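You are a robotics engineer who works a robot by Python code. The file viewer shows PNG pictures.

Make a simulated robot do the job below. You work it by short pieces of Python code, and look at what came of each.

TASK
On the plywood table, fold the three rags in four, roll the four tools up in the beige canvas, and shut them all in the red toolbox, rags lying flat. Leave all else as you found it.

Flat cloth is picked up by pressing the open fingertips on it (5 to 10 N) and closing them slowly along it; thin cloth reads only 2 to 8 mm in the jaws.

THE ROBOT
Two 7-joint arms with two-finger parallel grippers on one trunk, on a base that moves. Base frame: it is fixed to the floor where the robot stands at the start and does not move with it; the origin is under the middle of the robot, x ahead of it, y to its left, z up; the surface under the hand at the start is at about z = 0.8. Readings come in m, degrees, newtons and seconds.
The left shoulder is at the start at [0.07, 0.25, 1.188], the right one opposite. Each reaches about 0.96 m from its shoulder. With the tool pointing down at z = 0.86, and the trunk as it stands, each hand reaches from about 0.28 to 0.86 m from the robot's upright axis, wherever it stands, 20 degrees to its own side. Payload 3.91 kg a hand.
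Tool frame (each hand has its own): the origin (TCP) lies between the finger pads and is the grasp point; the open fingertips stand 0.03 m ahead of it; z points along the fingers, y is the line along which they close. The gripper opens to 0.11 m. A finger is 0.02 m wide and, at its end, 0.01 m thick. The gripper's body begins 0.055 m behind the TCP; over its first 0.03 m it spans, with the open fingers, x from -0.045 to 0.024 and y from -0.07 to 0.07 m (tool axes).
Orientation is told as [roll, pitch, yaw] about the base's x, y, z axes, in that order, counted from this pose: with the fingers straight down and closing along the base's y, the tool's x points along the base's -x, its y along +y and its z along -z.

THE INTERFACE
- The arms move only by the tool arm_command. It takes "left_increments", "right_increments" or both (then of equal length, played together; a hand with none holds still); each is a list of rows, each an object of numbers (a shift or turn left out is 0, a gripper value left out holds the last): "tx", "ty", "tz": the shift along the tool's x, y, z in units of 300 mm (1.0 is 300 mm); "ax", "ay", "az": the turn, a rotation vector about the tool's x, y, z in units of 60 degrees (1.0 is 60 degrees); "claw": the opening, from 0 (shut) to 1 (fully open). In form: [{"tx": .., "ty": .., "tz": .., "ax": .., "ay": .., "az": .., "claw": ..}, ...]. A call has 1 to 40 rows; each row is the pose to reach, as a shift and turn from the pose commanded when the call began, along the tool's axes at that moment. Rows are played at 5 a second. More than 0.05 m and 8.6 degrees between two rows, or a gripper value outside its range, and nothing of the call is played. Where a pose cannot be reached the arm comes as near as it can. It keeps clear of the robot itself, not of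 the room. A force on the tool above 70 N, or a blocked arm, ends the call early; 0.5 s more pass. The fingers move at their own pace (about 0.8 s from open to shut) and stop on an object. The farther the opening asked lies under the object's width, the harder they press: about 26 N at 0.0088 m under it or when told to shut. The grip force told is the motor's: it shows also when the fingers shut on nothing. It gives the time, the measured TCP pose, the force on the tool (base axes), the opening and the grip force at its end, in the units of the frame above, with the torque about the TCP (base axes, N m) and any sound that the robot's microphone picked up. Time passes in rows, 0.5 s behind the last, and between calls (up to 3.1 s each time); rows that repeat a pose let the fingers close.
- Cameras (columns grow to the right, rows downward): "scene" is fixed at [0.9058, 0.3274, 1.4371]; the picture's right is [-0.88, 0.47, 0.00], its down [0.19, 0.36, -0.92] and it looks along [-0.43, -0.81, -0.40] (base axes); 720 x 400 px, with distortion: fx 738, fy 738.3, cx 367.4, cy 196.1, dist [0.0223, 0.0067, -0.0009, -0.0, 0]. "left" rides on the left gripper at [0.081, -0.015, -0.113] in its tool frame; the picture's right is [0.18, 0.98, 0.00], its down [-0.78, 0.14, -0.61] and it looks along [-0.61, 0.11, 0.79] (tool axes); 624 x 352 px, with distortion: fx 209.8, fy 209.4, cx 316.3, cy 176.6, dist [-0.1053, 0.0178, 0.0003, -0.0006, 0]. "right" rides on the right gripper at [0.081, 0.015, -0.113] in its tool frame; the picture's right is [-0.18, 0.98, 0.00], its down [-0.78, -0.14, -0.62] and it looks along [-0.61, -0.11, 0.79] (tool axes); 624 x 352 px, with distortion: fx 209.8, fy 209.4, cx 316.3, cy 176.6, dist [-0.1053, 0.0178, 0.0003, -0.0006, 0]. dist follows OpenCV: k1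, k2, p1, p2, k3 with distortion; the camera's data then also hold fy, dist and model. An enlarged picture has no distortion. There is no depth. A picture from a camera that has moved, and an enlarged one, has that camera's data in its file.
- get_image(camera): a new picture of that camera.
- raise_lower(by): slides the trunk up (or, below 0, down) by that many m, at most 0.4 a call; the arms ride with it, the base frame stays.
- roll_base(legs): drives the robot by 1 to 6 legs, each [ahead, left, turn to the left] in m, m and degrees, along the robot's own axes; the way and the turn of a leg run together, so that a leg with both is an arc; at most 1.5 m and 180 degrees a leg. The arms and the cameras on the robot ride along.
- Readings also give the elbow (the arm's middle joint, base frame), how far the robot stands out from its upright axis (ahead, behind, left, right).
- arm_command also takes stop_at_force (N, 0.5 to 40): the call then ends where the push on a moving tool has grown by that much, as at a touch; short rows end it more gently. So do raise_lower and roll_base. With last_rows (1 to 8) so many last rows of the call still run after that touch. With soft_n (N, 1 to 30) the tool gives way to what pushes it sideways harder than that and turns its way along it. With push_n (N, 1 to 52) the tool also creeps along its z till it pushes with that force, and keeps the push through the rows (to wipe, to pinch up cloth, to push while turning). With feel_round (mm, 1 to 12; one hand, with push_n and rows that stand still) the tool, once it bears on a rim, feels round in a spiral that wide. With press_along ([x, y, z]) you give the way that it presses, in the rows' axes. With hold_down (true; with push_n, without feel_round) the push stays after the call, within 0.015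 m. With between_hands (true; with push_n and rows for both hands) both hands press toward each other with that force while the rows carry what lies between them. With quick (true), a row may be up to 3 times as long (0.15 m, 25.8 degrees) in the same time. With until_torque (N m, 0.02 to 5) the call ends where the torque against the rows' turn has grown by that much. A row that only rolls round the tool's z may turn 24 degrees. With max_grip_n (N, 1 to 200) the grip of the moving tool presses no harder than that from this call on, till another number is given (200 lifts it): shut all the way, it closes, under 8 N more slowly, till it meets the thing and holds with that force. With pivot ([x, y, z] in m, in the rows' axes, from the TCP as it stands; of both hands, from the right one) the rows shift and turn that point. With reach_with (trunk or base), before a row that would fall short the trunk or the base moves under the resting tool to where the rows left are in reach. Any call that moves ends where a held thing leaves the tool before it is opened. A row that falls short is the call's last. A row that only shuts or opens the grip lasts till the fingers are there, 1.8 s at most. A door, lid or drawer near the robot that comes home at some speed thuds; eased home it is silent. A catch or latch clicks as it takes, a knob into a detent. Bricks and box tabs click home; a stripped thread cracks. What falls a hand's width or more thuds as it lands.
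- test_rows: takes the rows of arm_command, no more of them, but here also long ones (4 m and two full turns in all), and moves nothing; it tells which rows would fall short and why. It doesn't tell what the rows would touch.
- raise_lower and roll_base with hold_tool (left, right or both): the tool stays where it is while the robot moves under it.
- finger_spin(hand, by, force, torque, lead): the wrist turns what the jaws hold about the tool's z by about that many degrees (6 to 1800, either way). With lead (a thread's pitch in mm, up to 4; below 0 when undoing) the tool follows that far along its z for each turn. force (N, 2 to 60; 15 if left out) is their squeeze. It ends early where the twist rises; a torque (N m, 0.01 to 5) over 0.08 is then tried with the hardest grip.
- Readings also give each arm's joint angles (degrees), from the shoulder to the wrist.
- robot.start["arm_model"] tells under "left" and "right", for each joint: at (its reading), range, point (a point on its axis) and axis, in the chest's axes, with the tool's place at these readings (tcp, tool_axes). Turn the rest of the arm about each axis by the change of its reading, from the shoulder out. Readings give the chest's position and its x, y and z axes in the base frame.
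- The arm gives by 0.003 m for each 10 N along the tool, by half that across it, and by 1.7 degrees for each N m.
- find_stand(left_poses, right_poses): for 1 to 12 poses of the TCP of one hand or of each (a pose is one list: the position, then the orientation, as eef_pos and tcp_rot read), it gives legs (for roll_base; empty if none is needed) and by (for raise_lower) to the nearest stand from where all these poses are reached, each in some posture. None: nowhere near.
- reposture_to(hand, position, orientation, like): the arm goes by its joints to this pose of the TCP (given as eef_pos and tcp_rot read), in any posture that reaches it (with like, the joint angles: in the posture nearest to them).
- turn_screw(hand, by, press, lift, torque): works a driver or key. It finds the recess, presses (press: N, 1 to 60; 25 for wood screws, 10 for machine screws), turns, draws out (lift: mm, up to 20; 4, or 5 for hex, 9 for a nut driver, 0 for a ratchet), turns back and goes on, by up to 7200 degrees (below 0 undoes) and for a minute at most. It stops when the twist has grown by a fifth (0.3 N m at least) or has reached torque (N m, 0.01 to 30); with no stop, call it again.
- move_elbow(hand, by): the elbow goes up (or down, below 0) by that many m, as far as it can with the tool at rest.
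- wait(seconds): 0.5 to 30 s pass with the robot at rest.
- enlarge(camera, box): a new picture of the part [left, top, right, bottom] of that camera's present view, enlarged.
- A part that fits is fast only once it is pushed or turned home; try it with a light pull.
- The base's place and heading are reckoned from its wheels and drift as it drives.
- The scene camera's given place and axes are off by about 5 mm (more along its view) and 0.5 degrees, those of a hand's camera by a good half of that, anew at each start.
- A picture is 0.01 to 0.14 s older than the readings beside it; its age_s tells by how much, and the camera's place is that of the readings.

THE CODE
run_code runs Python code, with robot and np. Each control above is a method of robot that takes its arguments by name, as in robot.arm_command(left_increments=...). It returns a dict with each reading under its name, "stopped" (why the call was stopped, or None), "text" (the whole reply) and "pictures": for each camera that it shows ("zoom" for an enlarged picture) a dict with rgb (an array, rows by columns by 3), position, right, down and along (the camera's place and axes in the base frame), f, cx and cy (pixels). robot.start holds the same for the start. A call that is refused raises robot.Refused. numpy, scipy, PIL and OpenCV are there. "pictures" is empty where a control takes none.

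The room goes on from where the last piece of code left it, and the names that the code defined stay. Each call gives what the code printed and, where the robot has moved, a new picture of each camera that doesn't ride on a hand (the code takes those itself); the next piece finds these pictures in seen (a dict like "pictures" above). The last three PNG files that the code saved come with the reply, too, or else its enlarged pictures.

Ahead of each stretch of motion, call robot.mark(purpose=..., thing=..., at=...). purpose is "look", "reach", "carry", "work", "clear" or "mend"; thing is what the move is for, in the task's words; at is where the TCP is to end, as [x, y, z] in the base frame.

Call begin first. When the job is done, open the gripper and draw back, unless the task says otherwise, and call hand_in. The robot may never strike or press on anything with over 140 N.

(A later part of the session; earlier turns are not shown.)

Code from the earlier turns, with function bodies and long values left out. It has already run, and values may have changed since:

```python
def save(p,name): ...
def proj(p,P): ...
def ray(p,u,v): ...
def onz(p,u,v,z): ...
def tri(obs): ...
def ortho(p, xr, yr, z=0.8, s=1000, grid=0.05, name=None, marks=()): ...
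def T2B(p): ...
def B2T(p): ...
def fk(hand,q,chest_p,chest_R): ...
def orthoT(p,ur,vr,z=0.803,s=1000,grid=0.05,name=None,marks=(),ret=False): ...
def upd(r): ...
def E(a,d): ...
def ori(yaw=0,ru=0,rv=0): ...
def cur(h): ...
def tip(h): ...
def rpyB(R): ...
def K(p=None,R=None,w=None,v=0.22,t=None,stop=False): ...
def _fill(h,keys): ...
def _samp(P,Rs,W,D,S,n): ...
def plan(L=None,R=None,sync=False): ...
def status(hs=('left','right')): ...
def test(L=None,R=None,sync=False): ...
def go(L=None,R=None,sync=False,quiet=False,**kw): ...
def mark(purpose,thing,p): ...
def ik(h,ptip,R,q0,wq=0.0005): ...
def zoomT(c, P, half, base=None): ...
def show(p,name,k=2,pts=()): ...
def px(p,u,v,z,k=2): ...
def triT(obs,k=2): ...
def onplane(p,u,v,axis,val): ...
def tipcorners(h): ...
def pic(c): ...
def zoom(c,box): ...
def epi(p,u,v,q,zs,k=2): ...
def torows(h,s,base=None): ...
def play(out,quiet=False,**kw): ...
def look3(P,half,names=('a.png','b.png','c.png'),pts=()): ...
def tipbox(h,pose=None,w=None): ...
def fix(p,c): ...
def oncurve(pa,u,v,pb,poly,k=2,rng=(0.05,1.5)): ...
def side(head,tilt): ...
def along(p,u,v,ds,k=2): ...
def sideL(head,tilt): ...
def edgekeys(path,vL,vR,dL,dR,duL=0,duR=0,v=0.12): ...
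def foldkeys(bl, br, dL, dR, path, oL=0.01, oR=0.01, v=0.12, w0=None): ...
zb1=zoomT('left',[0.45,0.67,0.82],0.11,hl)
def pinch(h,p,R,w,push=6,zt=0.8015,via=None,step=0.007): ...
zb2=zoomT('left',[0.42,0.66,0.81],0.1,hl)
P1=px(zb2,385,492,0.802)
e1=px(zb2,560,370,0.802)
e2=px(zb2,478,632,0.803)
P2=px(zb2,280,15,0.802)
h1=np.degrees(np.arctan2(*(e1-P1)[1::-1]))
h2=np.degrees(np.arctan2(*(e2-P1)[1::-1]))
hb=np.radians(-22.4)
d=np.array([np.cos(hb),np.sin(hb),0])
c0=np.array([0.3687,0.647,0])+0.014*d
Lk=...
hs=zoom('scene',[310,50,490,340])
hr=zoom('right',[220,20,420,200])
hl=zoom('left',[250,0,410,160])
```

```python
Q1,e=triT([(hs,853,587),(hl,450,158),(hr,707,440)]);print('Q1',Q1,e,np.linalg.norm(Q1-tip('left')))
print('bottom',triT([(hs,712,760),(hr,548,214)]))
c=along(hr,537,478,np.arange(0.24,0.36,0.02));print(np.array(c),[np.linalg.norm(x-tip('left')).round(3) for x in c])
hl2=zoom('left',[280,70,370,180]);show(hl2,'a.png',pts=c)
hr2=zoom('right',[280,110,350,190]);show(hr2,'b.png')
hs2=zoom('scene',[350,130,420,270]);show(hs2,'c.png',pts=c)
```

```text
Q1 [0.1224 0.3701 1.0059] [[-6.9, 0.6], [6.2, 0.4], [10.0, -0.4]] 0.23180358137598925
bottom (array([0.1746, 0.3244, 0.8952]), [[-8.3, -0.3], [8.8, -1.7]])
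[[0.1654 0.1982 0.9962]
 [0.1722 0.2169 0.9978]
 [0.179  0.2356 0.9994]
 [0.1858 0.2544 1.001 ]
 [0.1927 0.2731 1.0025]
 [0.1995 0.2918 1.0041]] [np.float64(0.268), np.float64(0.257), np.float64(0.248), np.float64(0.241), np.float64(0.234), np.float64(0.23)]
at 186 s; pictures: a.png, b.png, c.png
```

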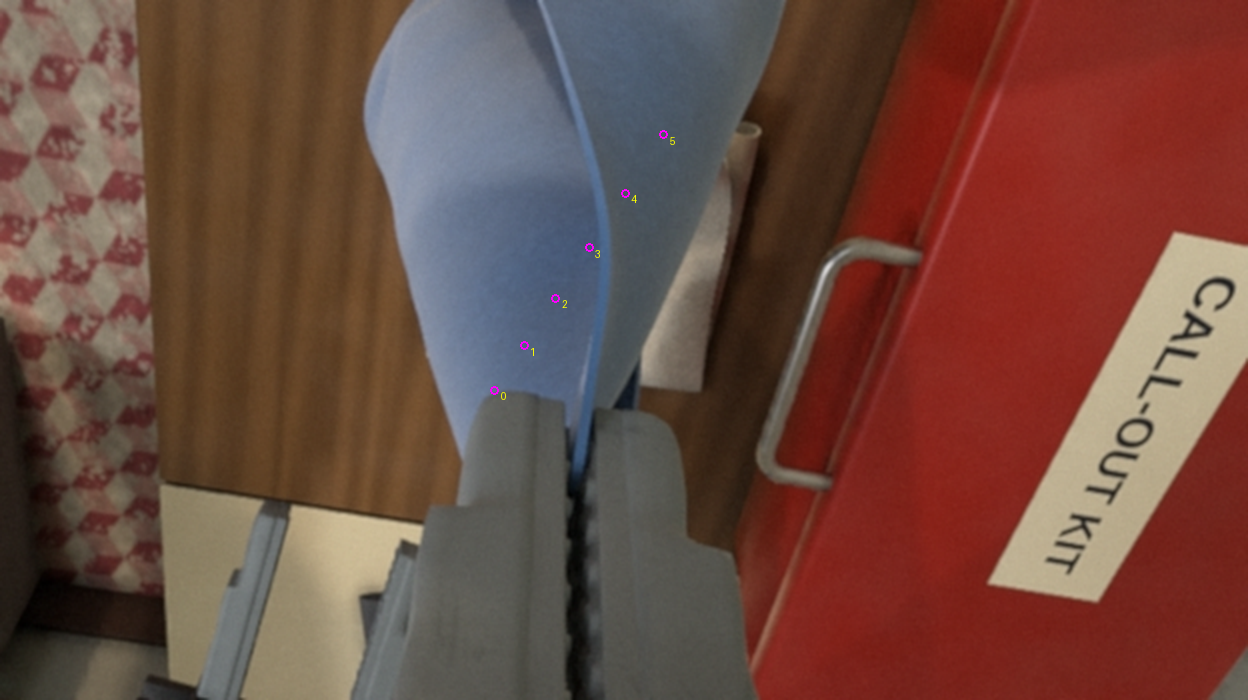

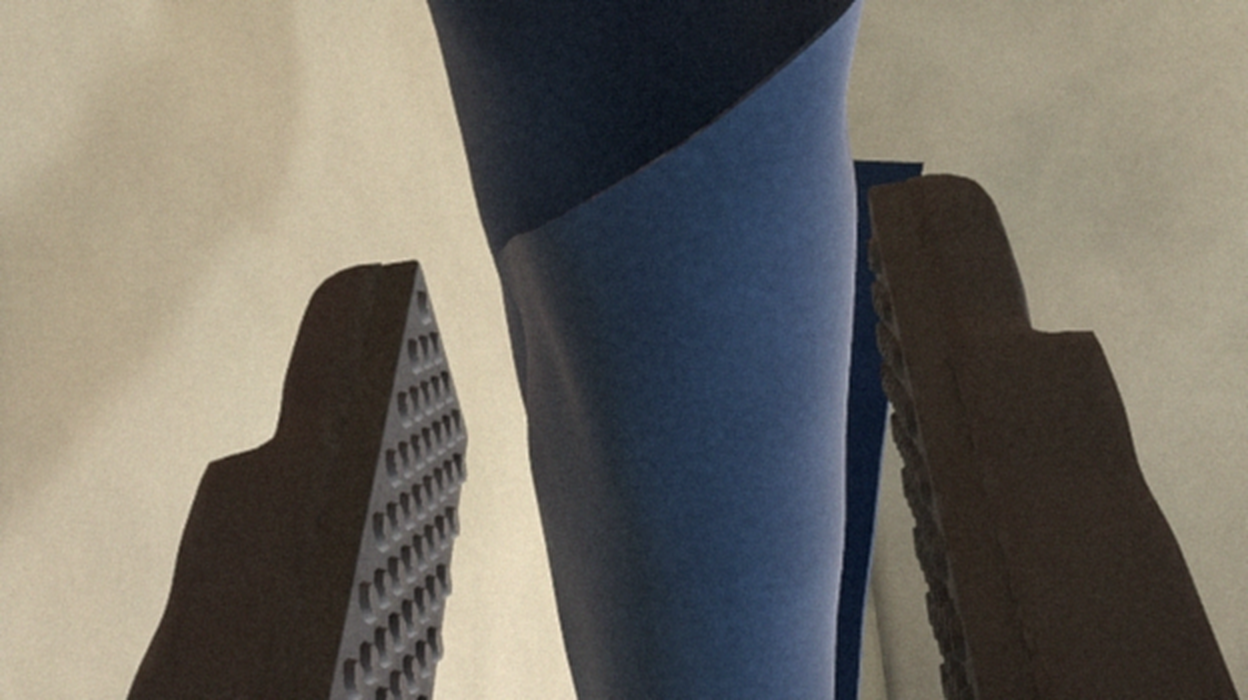

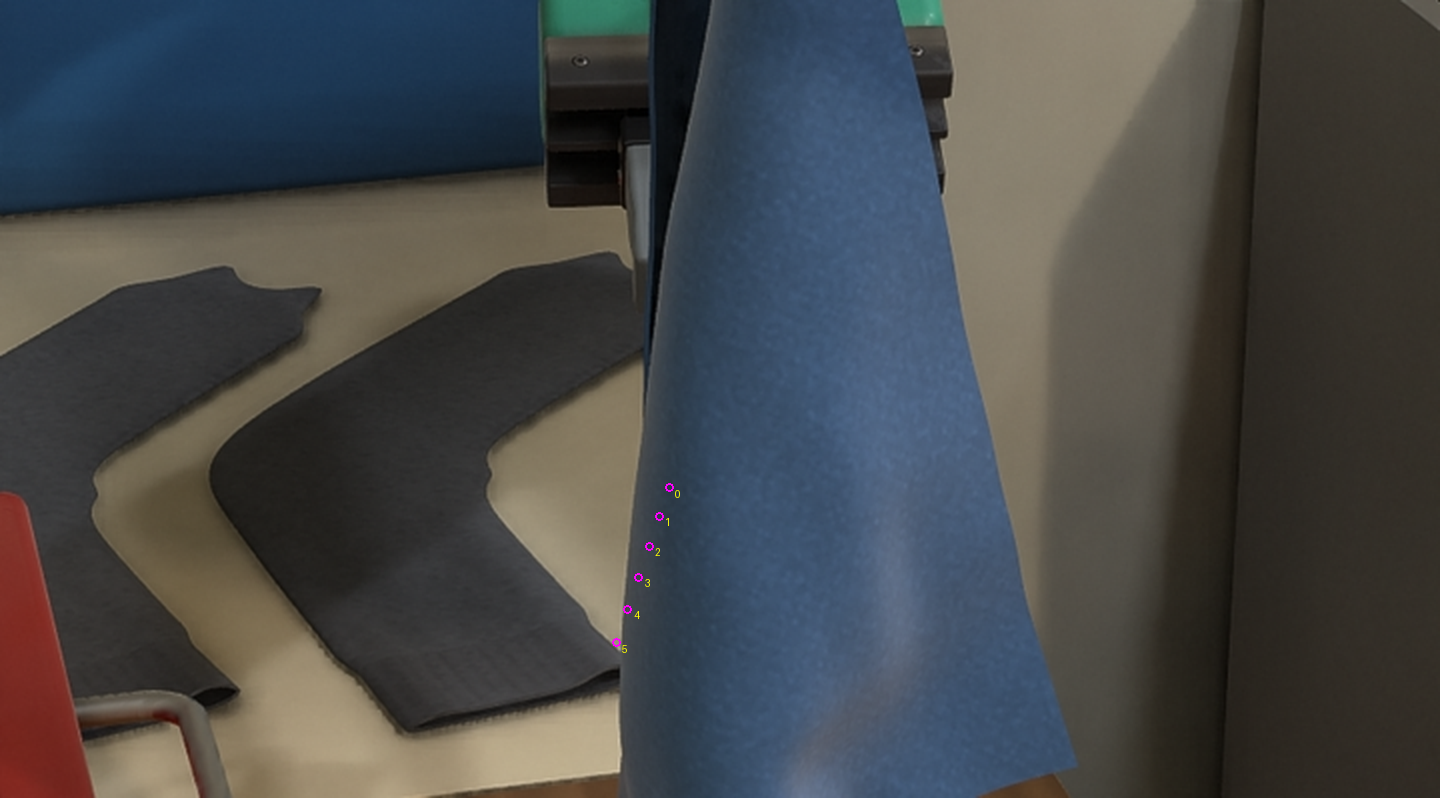

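```python
Q2=np.array([0.195,0.28,1.003]);Hp=np.array([0.195,0.31,1.23]);Qp=Hp+E('z',-115)@(Q2-tip('left'));print(Qp)
RR=side(75,78)
Lk=[K(Hp,ori(-205,-3)),K(t=0.8)];Rk=[K(Qp+[0,0,0.012]-0.095*RR[:,2],RR,w=0.034)]
test(L=Lk,R=Rk)
mark('reach','blue rag, second corner',Qp)
go(L=Lk,R=Rk)
hs,hr,hl=look3(Qp+[0,0,0.02],0.09,pts=[Qp])
```

```text
[0.1395 0.3105 1.0041]
26 rows: every row is in reach
t 192.3 rows 26
left tip [0.1948 0.3097 1.2301] z [ 0.   -0.05 -1.  ] x [ 0.91 -0.42  0.02] w 0.002 g 23.5 F [-0.   0.1 -0.1] q [116.0, 11.9, -83.5, 81.4, 114.6, -101.8, -130.4]
right tip [0.1153 0.2204 1.0356] z [ 0.25  0.94 -0.21] x [-0.06 -0.2  -0.98] w 0.035 g 0.0 F [-0.3 -0.2 -0.1] q [62.1, 73.8, -75.6, 130.3, 143.1, -20.7, -69.8]
at 193 s; pictures: scene, a.png, b.png, c.png
```

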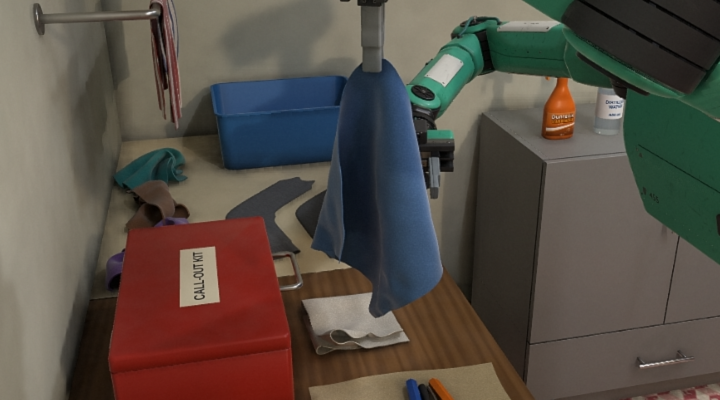

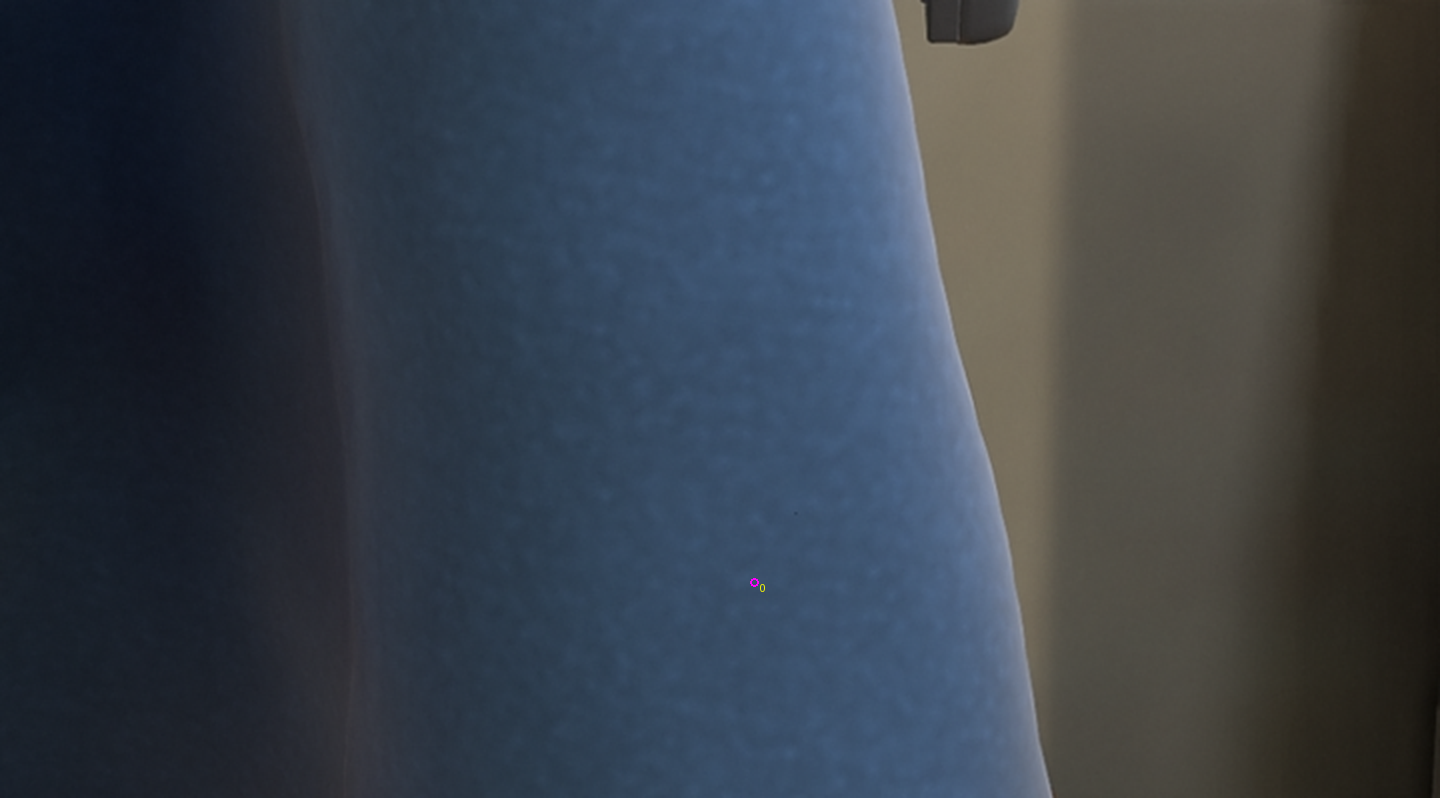

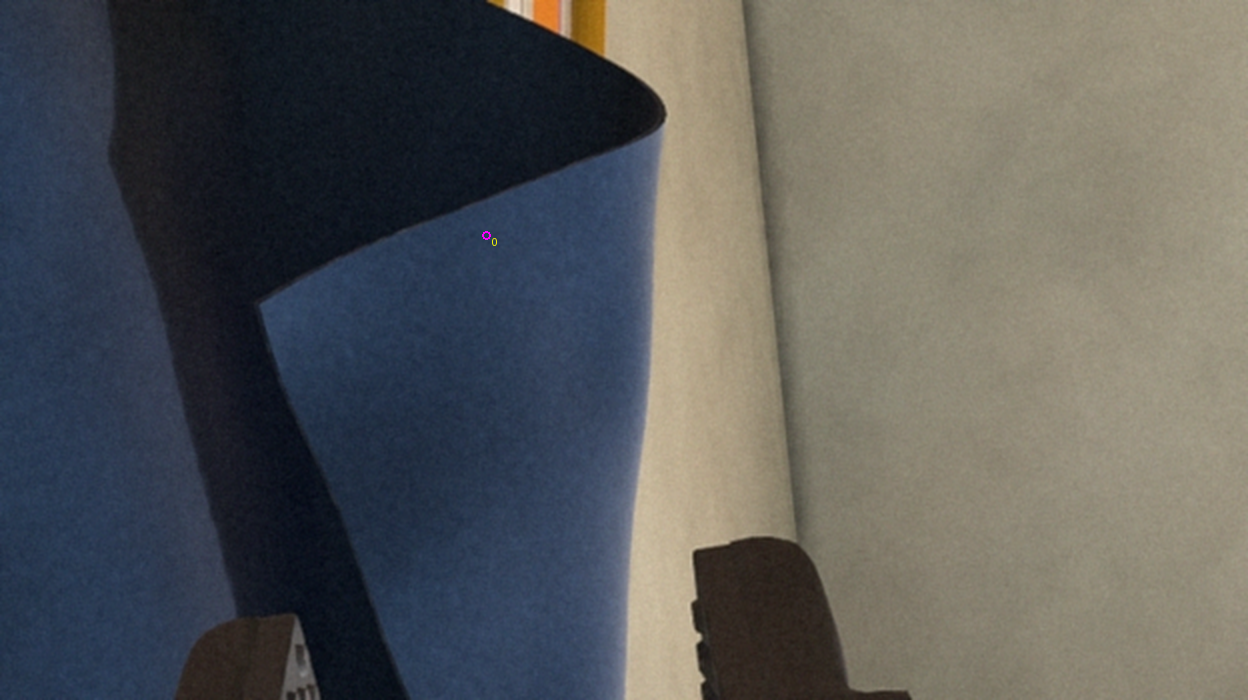

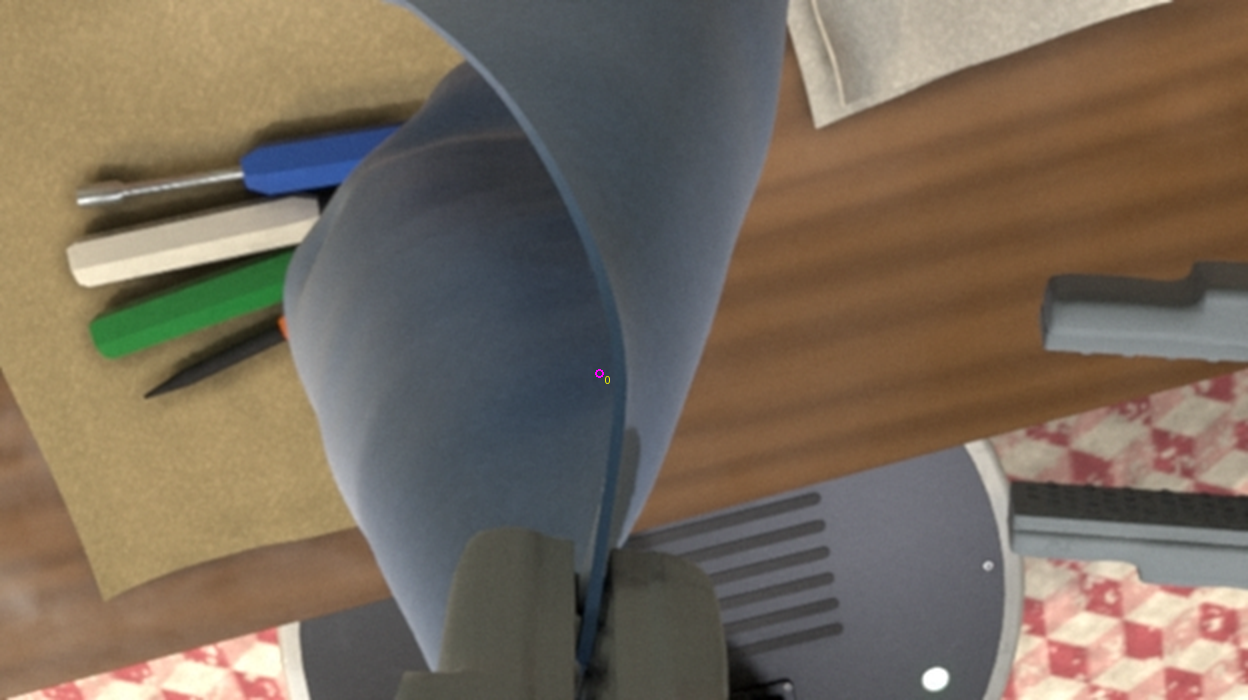

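```python
def moved(p,A,Bp,deg):
    # the camera p as it would stand if it had ridden along with a thing turned by deg about the upright through A and moved to Bp (table frame)
    q=dict(p);M=E('z',deg);q['position']=T2B(Bp+M@(B2T(p['position'])-A))
    for k in('right','down','along'):q[k]=M@np.asarray(p[k])
    return q
A0=np.array([0.172,0.3305,1.2289]);m=moved(hr2,A0,tip('left'),-115)
Q,e=triT([(m,497,255),(hr,258,304)]);print(Q,e,np.linalg.norm(Q-tip('left')))
bot=[(497,255),(515,235),(560,218),(650,165),(750,95),(855,5)]
for q in[(300,278),(350,252),(420,222),(500,192),(600,152)]:print(oncurve(hr,*q,m,bot,rng=(0.2,0.4)))
c=along(hr,258,304,np.arange(0.22,0.32,0.02));print(np.array(c),[np.linalg.norm(x-tip('left')).round(3) for x in c])
show(zoom('left',[270,20,390,170]),'a.png',pts=c);show(zoom('right',[220,20,420,200]),'b.png');hrA=hr
```

```text
[0.1655 0.2929 1.0072] [[-0.1, -2.1], [1.1, 3.1]] 0.22552595206481127
(array([0.1624, 0.3004, 1.0047]), np.float64(0.6))
(array([0.1581, 0.3088, 1.0032]), np.float64(0.2))
(array([0.1514, 0.3195, 1.0017]), np.float64(0.3))
(array([0.1428, 0.3308, 1.0003]), np.float64(0.4))
(array([0.1312, 0.3445, 0.9981]), np.float64(0.3))
[[0.1559 0.272  1.0045]
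 [0.1643 0.2901 1.0061]
 [0.1727 0.3081 1.0077]
 [0.1811 0.3262 1.0093]
 [0.1895 0.3443 1.0109]] [np.float64(0.232), np.float64(0.227), np.float64(0.224), np.float64(0.222), np.float64(0.222)]
at 193 s; pictures: a.png, b.png
```

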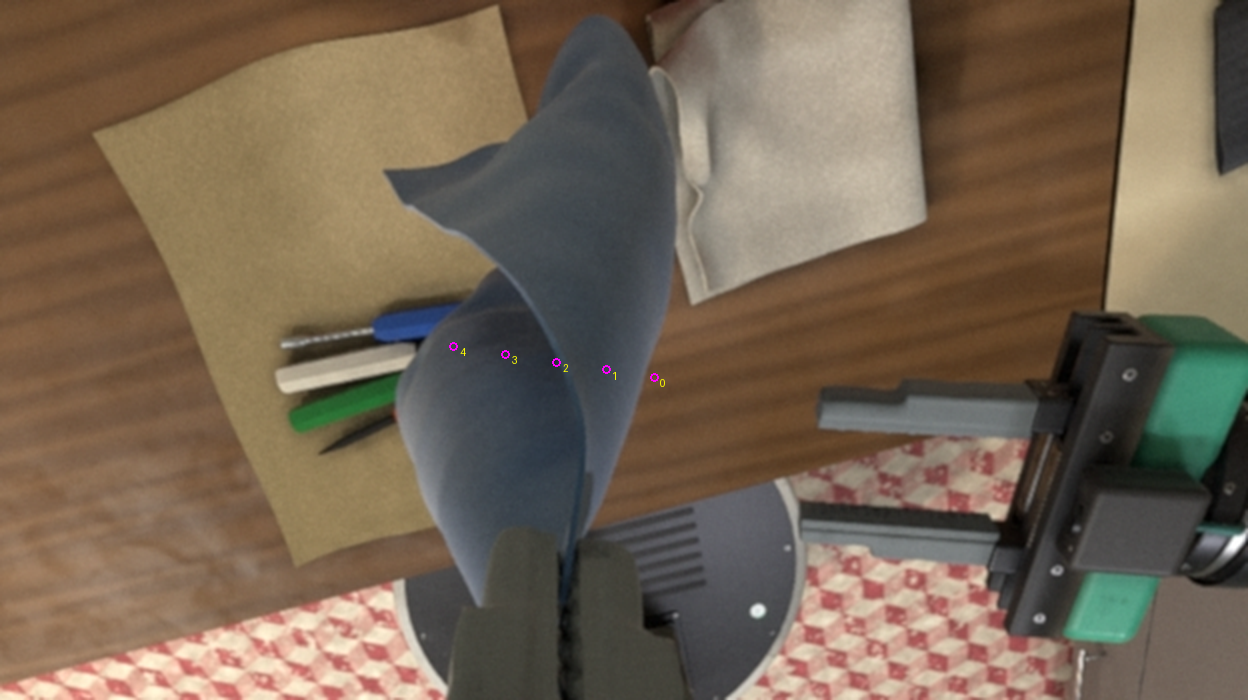

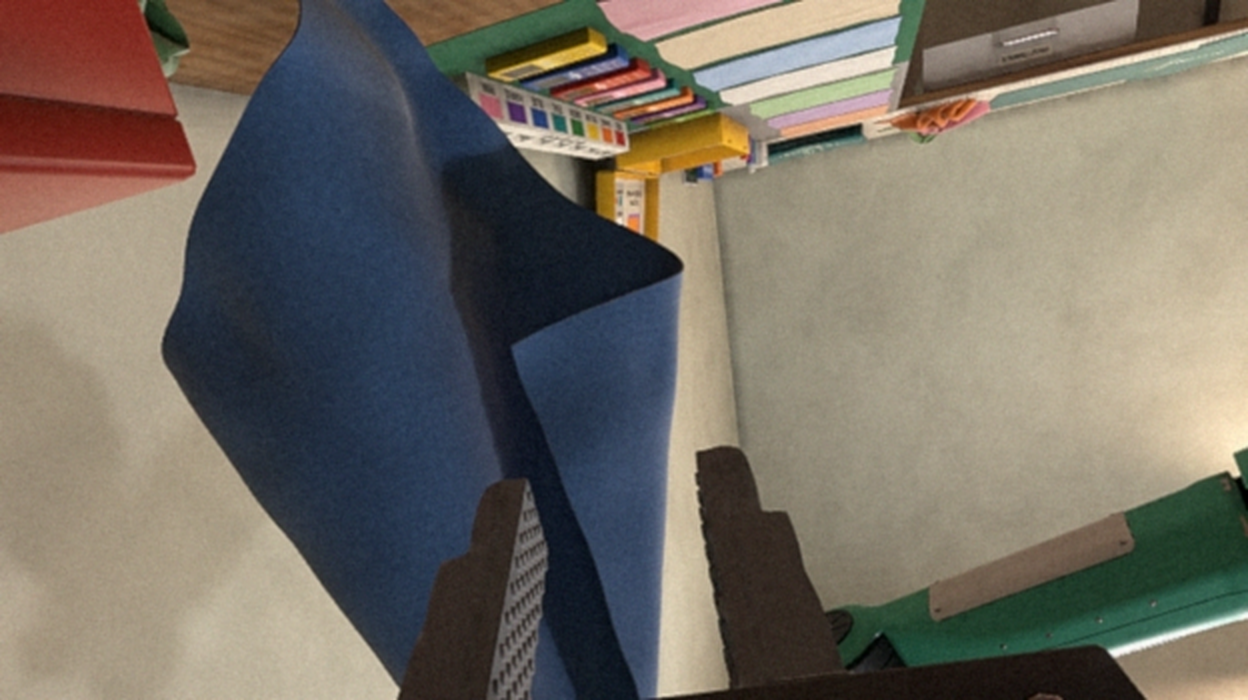

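```python
RR=side(100,80);tg=Q+[0,0,0.011]+0.021*RR[:,2]+0.003*RR[:,1];print(tg)
go(R=[K(tg-0.06*RR[:,2],side(96,80),w=0.03,v=0.12),K(tg-0.028*RR[:,2],RR,v=0.1)])
hrB=zoom('right',[270,90,370,190]);show(hrB,'a.png',pts=[Q])
show(zoom('left',[300,60,400,150]),'b.png',pts=[Q])
```

```text
[0.159  0.3127 1.0145]
t 194.2 rows 6
right tip [0.1639 0.2856 1.0201] z [-0.17  0.97 -0.17] x [ 0.03 -0.17 -0.99] w 0.03 g 0.1 F [-0.3  0.1  0. ] q [57.9, 50.7, -65.5, 106.6, 144.6, -51.3, -76.8]
at 195 s; pictures: scene, a.png, b.png
```

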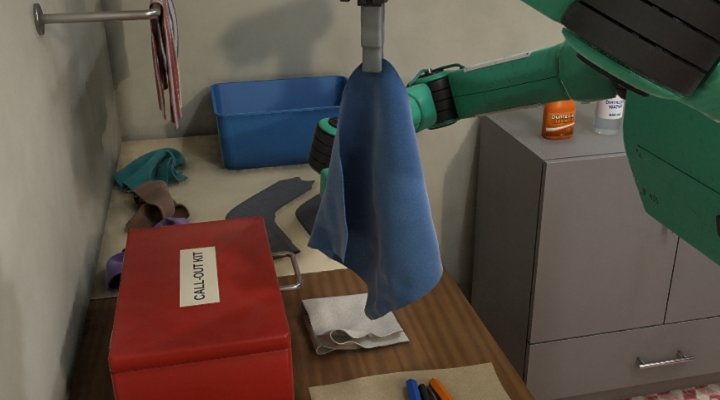

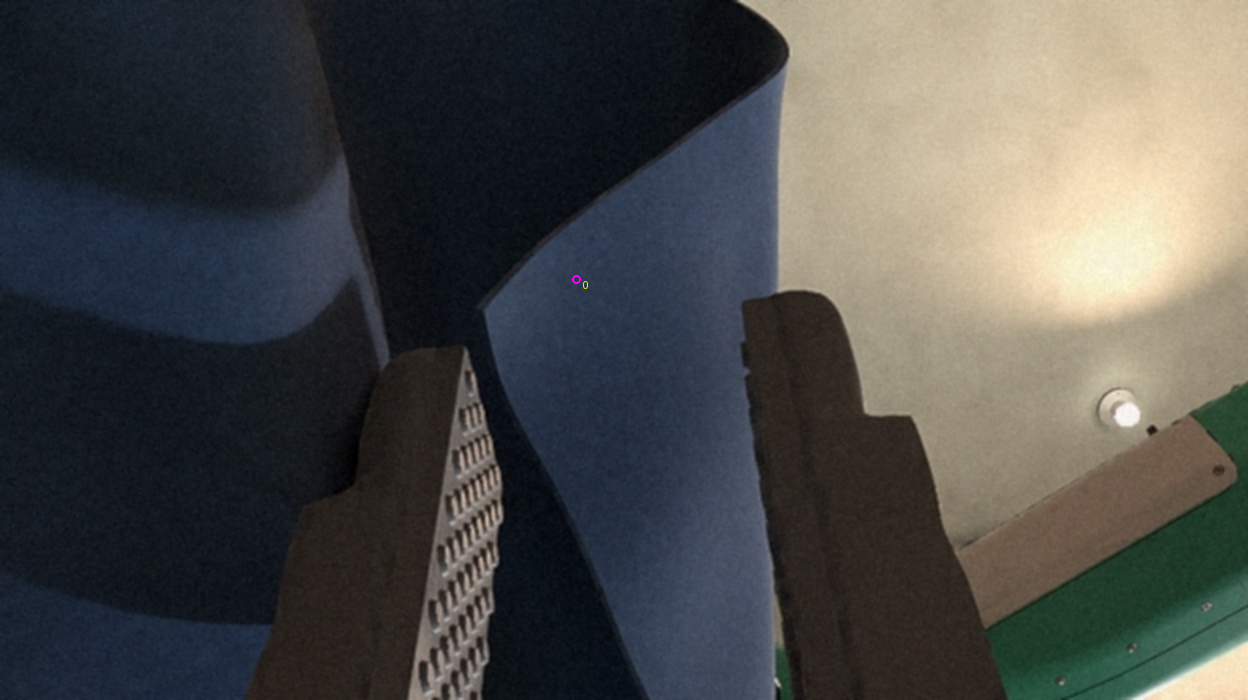

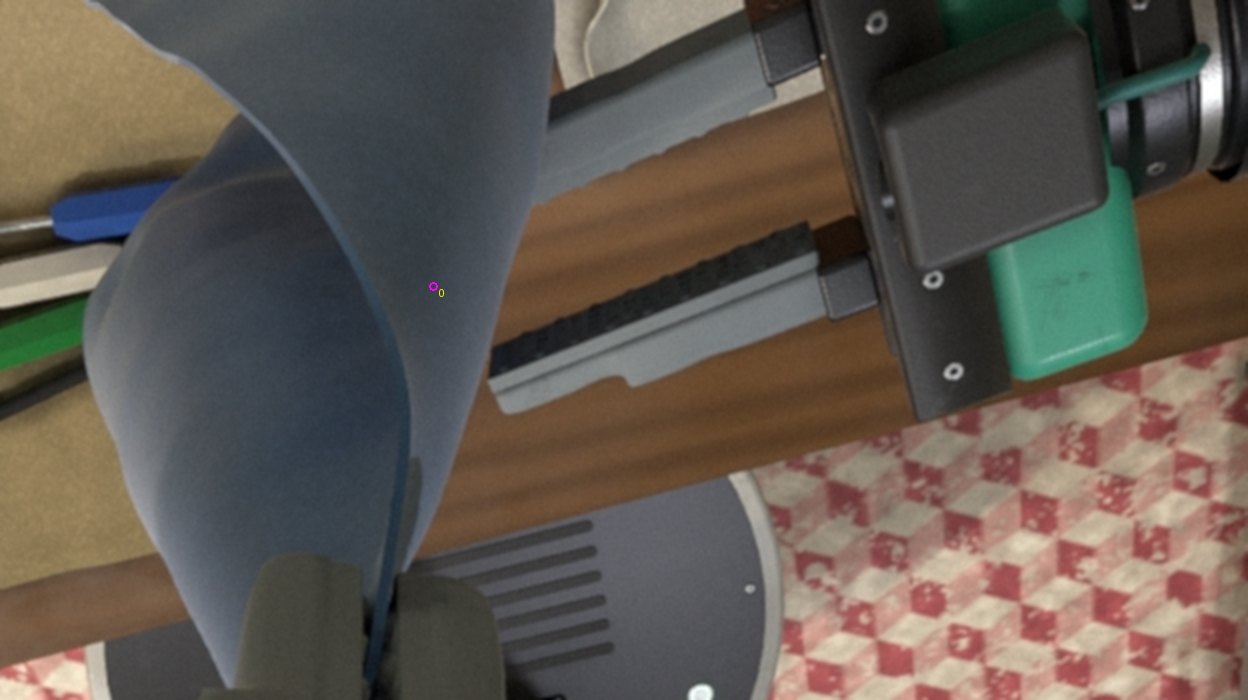

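```python
hrC=zoom('right',[270,90,370,190]);show(hrC,'a.png',pts=[Q])
Qn,e=triT([(hrA,258,304),(hrB,483,310)]);print(Qn,e,np.linalg.norm(Qn-tip('left')))
p,R=cur('right');print('in tool',R.T@(Qn-tip('right')))
print(triT([(m,497,255),(hrB,483,310)]))
```

```text
[0.1754 0.3111 1.0106] [[-2.0, 10.5], [1.5, -11.5]] 0.22041570961445858
in tool [ 0.0056 -0.0157  0.0244]
(array([0.1762, 0.2835, 1.0075]), [[1.1, -4.3], [4.4, 7.0]])
at 198 s; pictures: a.png
```

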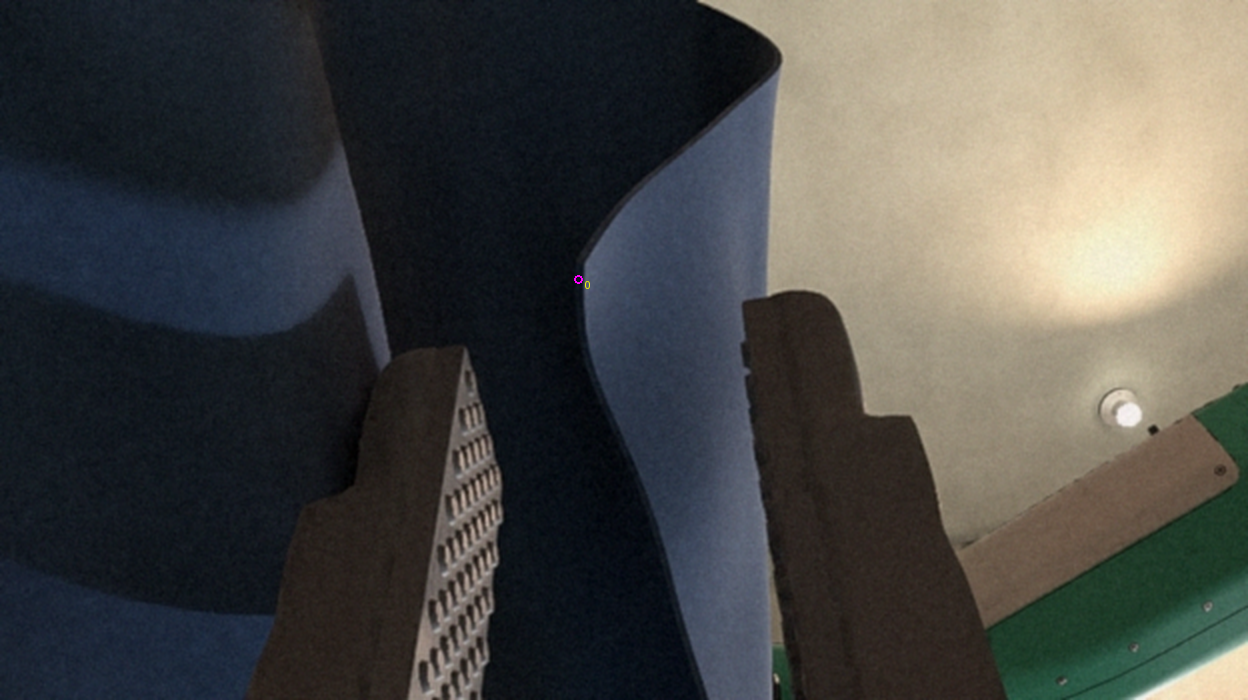

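```python
Qn,e=triT([(hrA,258,304),(hrC,581,262),(m,497,255)]);print(Qn,e)
tg=Qn+[0,0,0.011]+0.023*RR[:,2]+0.003*RR[:,1]
go(R=[K(tg,RR,v=0.08,stop=True),K(w=0.0,t=0.4),K(t=0.4)])
show(zoom('right',[270,100,370,190]),'a.png');print(np.linalg.norm(tip('left')-tip('right')))
```

```text
[0.1652 0.2933 1.0066] [[2.3, 0.5], [-0.5, 5.3], [-0.3, -3.4]]
t 200.2 rows 7
right tip [0.1584 0.3149 1.0129] z [-0.17  0.97 -0.18] x [ 0.03 -0.17 -0.98] w 0.002 g 26.0 F [-0.2  0.4  0.1] q [58.8, 48.1, -68.0, 107.5, 142.4, -47.5, -75.5]
0.22018697115455832
at 201 s; pictures: scene, a.png
```

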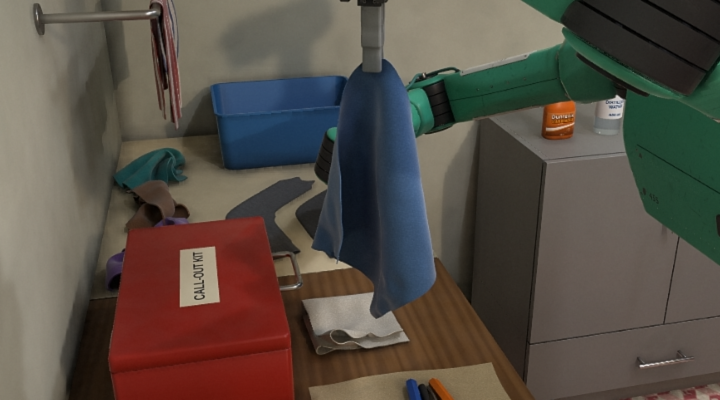

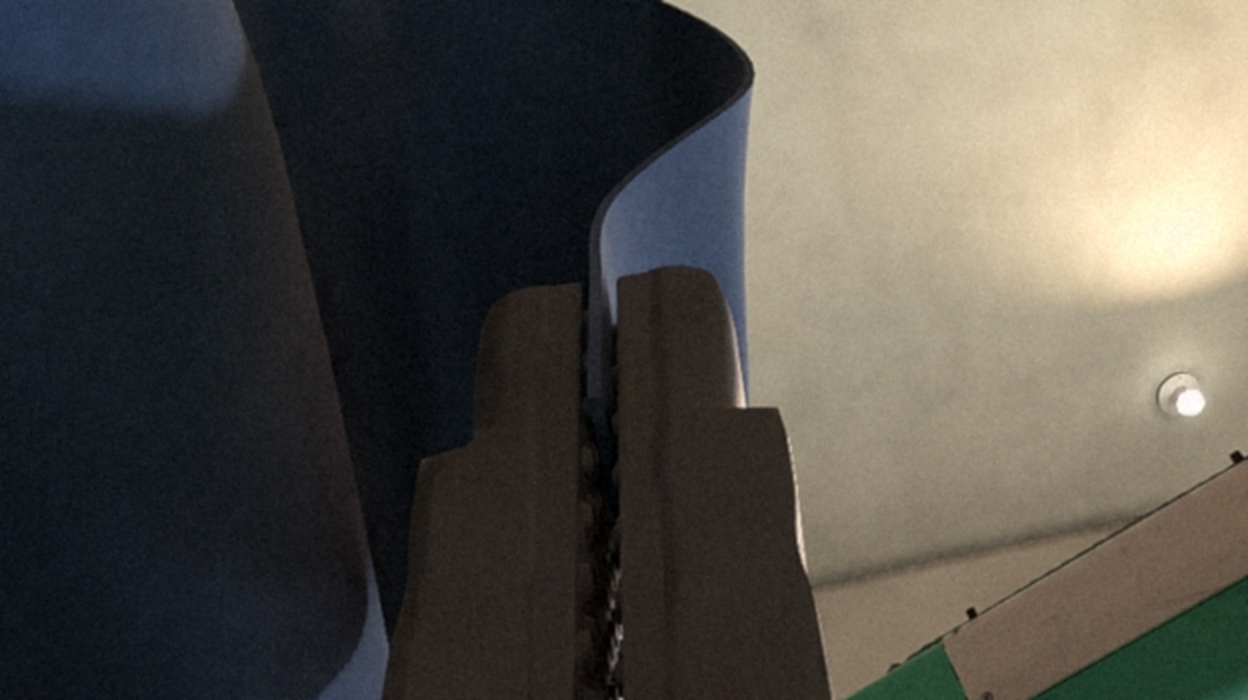

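```python
oL=ori(-90,-16);oR=ori(90,6)
Lk=[K([0.19,0.45,1.225],ori(-165,-6)),K([0.175,0.625,1.16],ori(-120,-12)),K([0.16,0.765,1.09],oL),K(t=0.6)]
Rk=[K([0.16,0.345,1.045],side(96,55)),K([0.16,0.43,1.085],side(92,26)),K([0.16,0.547,1.09],oR),K(t=0.6)]
out=plan(Lk,Rk,True);print([round(float(np.linalg.norm(a[0]-b[0])),3) for a,b in zip(out['left'],out['right'])])
def ex(path,v,o): return [K([u,v,z],E('y',-th)@o) for u,z,th in path]
pp=[(0.2,1.03,0),(0.31,0.95,8),(0.31,0.91,15),(0.27,0.86,35),(0.21,0.816,45)]
test(L=Lk+ex(pp,0.765,oL),R=Rk+ex(pp,0.547,oR),sync=True)
```

```text
[0.217, 0.213, 0.21, 0.208, 0.208, 0.209, 0.211, 0.211, 0.209, 0.207, 0.205, 0.204, 0.206, 0.21, 0.213, 0.214, 0.216, 0.217, 0.218, 0.218, 0.218, 0.218]
34 rows: every row is in reach
at 201 s; pictures: scene
```

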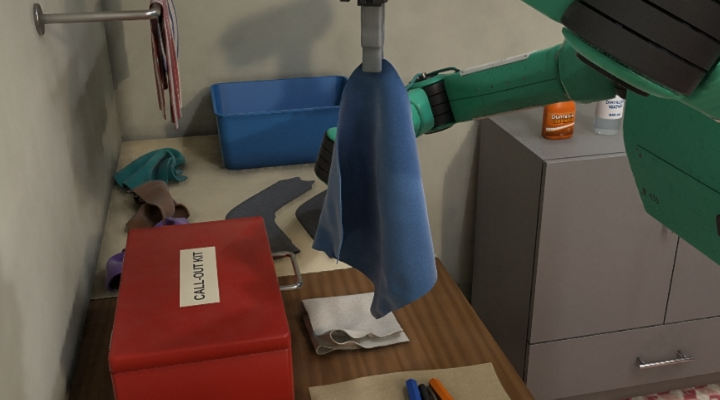

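```python
mark('work','blue rag, spread between the hands',[0.16,0.765,1.09])
go(L=Lk,R=Rk,sync=True)
hr=zoom('right',[220,0,420,190]);show(hr,'b.png');hl=zoom('left',[220,0,420,190]);show(hl,'c.png')
```

```text
t 206.3 rows 22
left tip [0.1592 0.7643 1.0895] z [-0.   -0.28 -0.96] x [ 0.    0.96 -0.28] w 0.002 g 23.5 F [ 0.4 -0.2 -0.6] q [113.9, 76.1, -98.5, 104.6, 113.2, -94.4, -58.4]
right tip [0.16   0.5475 1.0904] z [-0.    0.1  -0.99] x [ 0.   -0.99 -0.1 ] w 0.002 g 26.4 F [-0.6 -0.6  0.4] q [112.6, -5.9, -96.2, 78.3, 114.5, -80.7, -8.3]
at 206 s; pictures: scene, b.png, c.png
```

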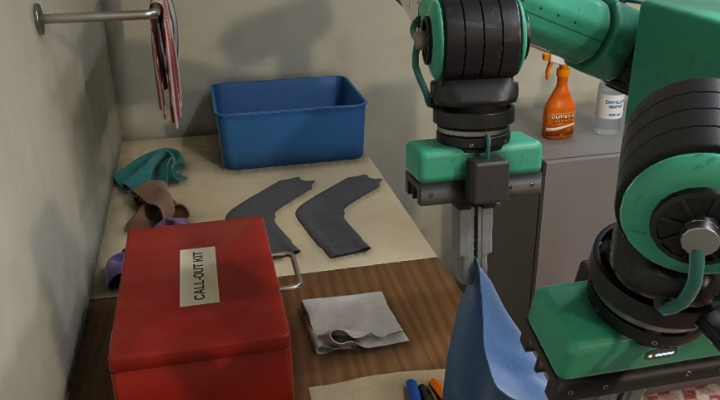

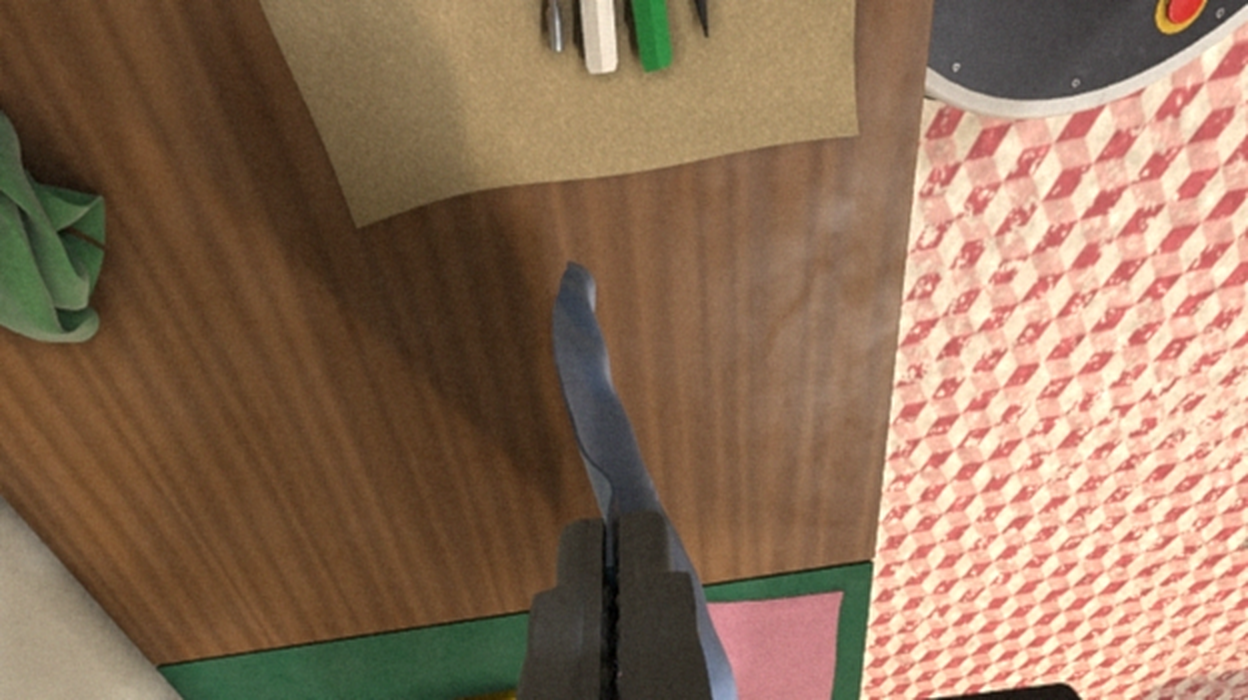

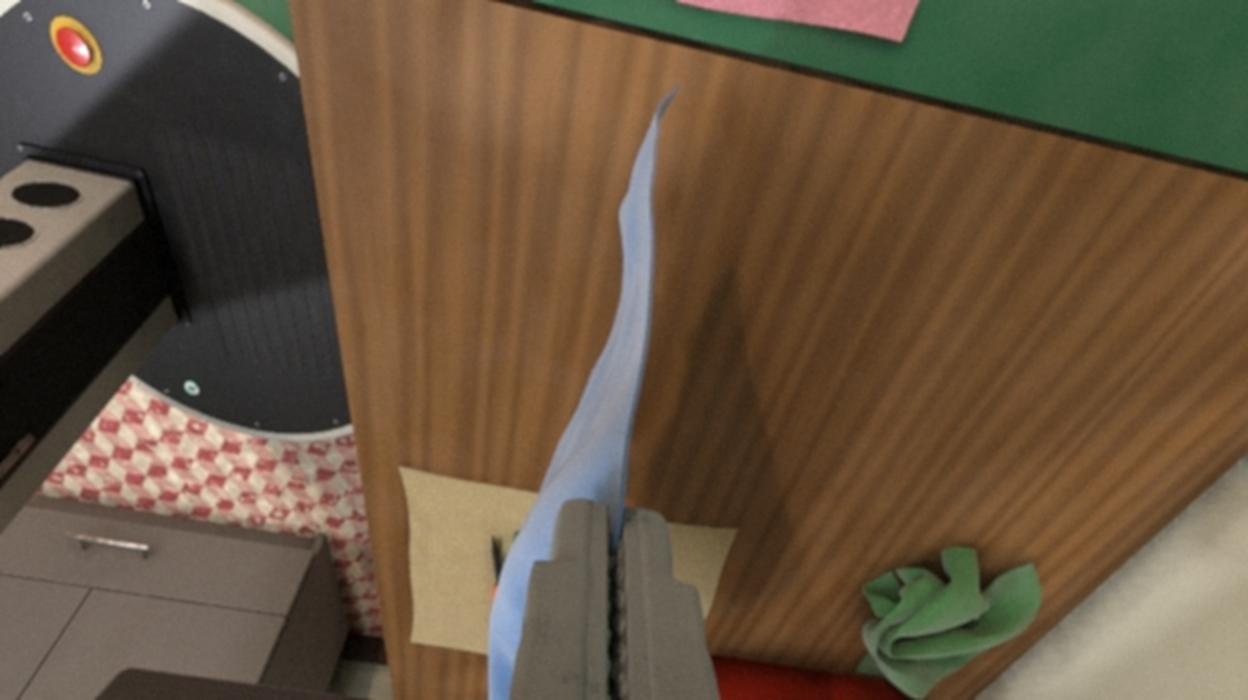

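```python
print(px(hl,678,88,0.855),px(hr,571,262,0.855))
Lk=[K([u,0.770,z],E('y',-th)@oL,v=0.12) for u,z,th in[(0.178,1.045,0),(0.216,1.018,0),(0.309,0.937,6)]]
Rk=[K([u,0.545,z],E('y',-th)@oR,v=0.12) for u,z,th in[(0.178,1.045,0),(0.216,1.018,0),(0.309,0.937,6)]]
mark('work','blue rag, first fold',[0.309,0.77,0.937])
go(L=Lk,R=Rk,sync=True)
hr=pic('right');show(hr,'b.png');hl=pic('left');show(hl,'c.png')
```

```text
[0.1697 0.7916 0.855 ] [0.1749 0.5432 0.855 ]
t 209.2 rows 12
left tip [0.3082 0.7713 0.9358] z [ 0.1  -0.28 -0.96] x [ 0.03  0.96 -0.28] w 0.002 g 24.1 F [ 0.4 -0.1 -0.4] q [97.0, 61.6, -103.9, 82.7, 107.7, -71.7, -72.8]
right tip [0.3093 0.5453 0.9366] z [ 0.1   0.1  -0.99] x [ 0.02 -1.   -0.1 ] w 0.002 g 26.1 F [-0.1 -0.4  0.4] q [97.3, -12.3, -106.5, 54.6, 103.2, -71.7, -26.0]
at 209 s; pictures: scene, b.png, c.png
```

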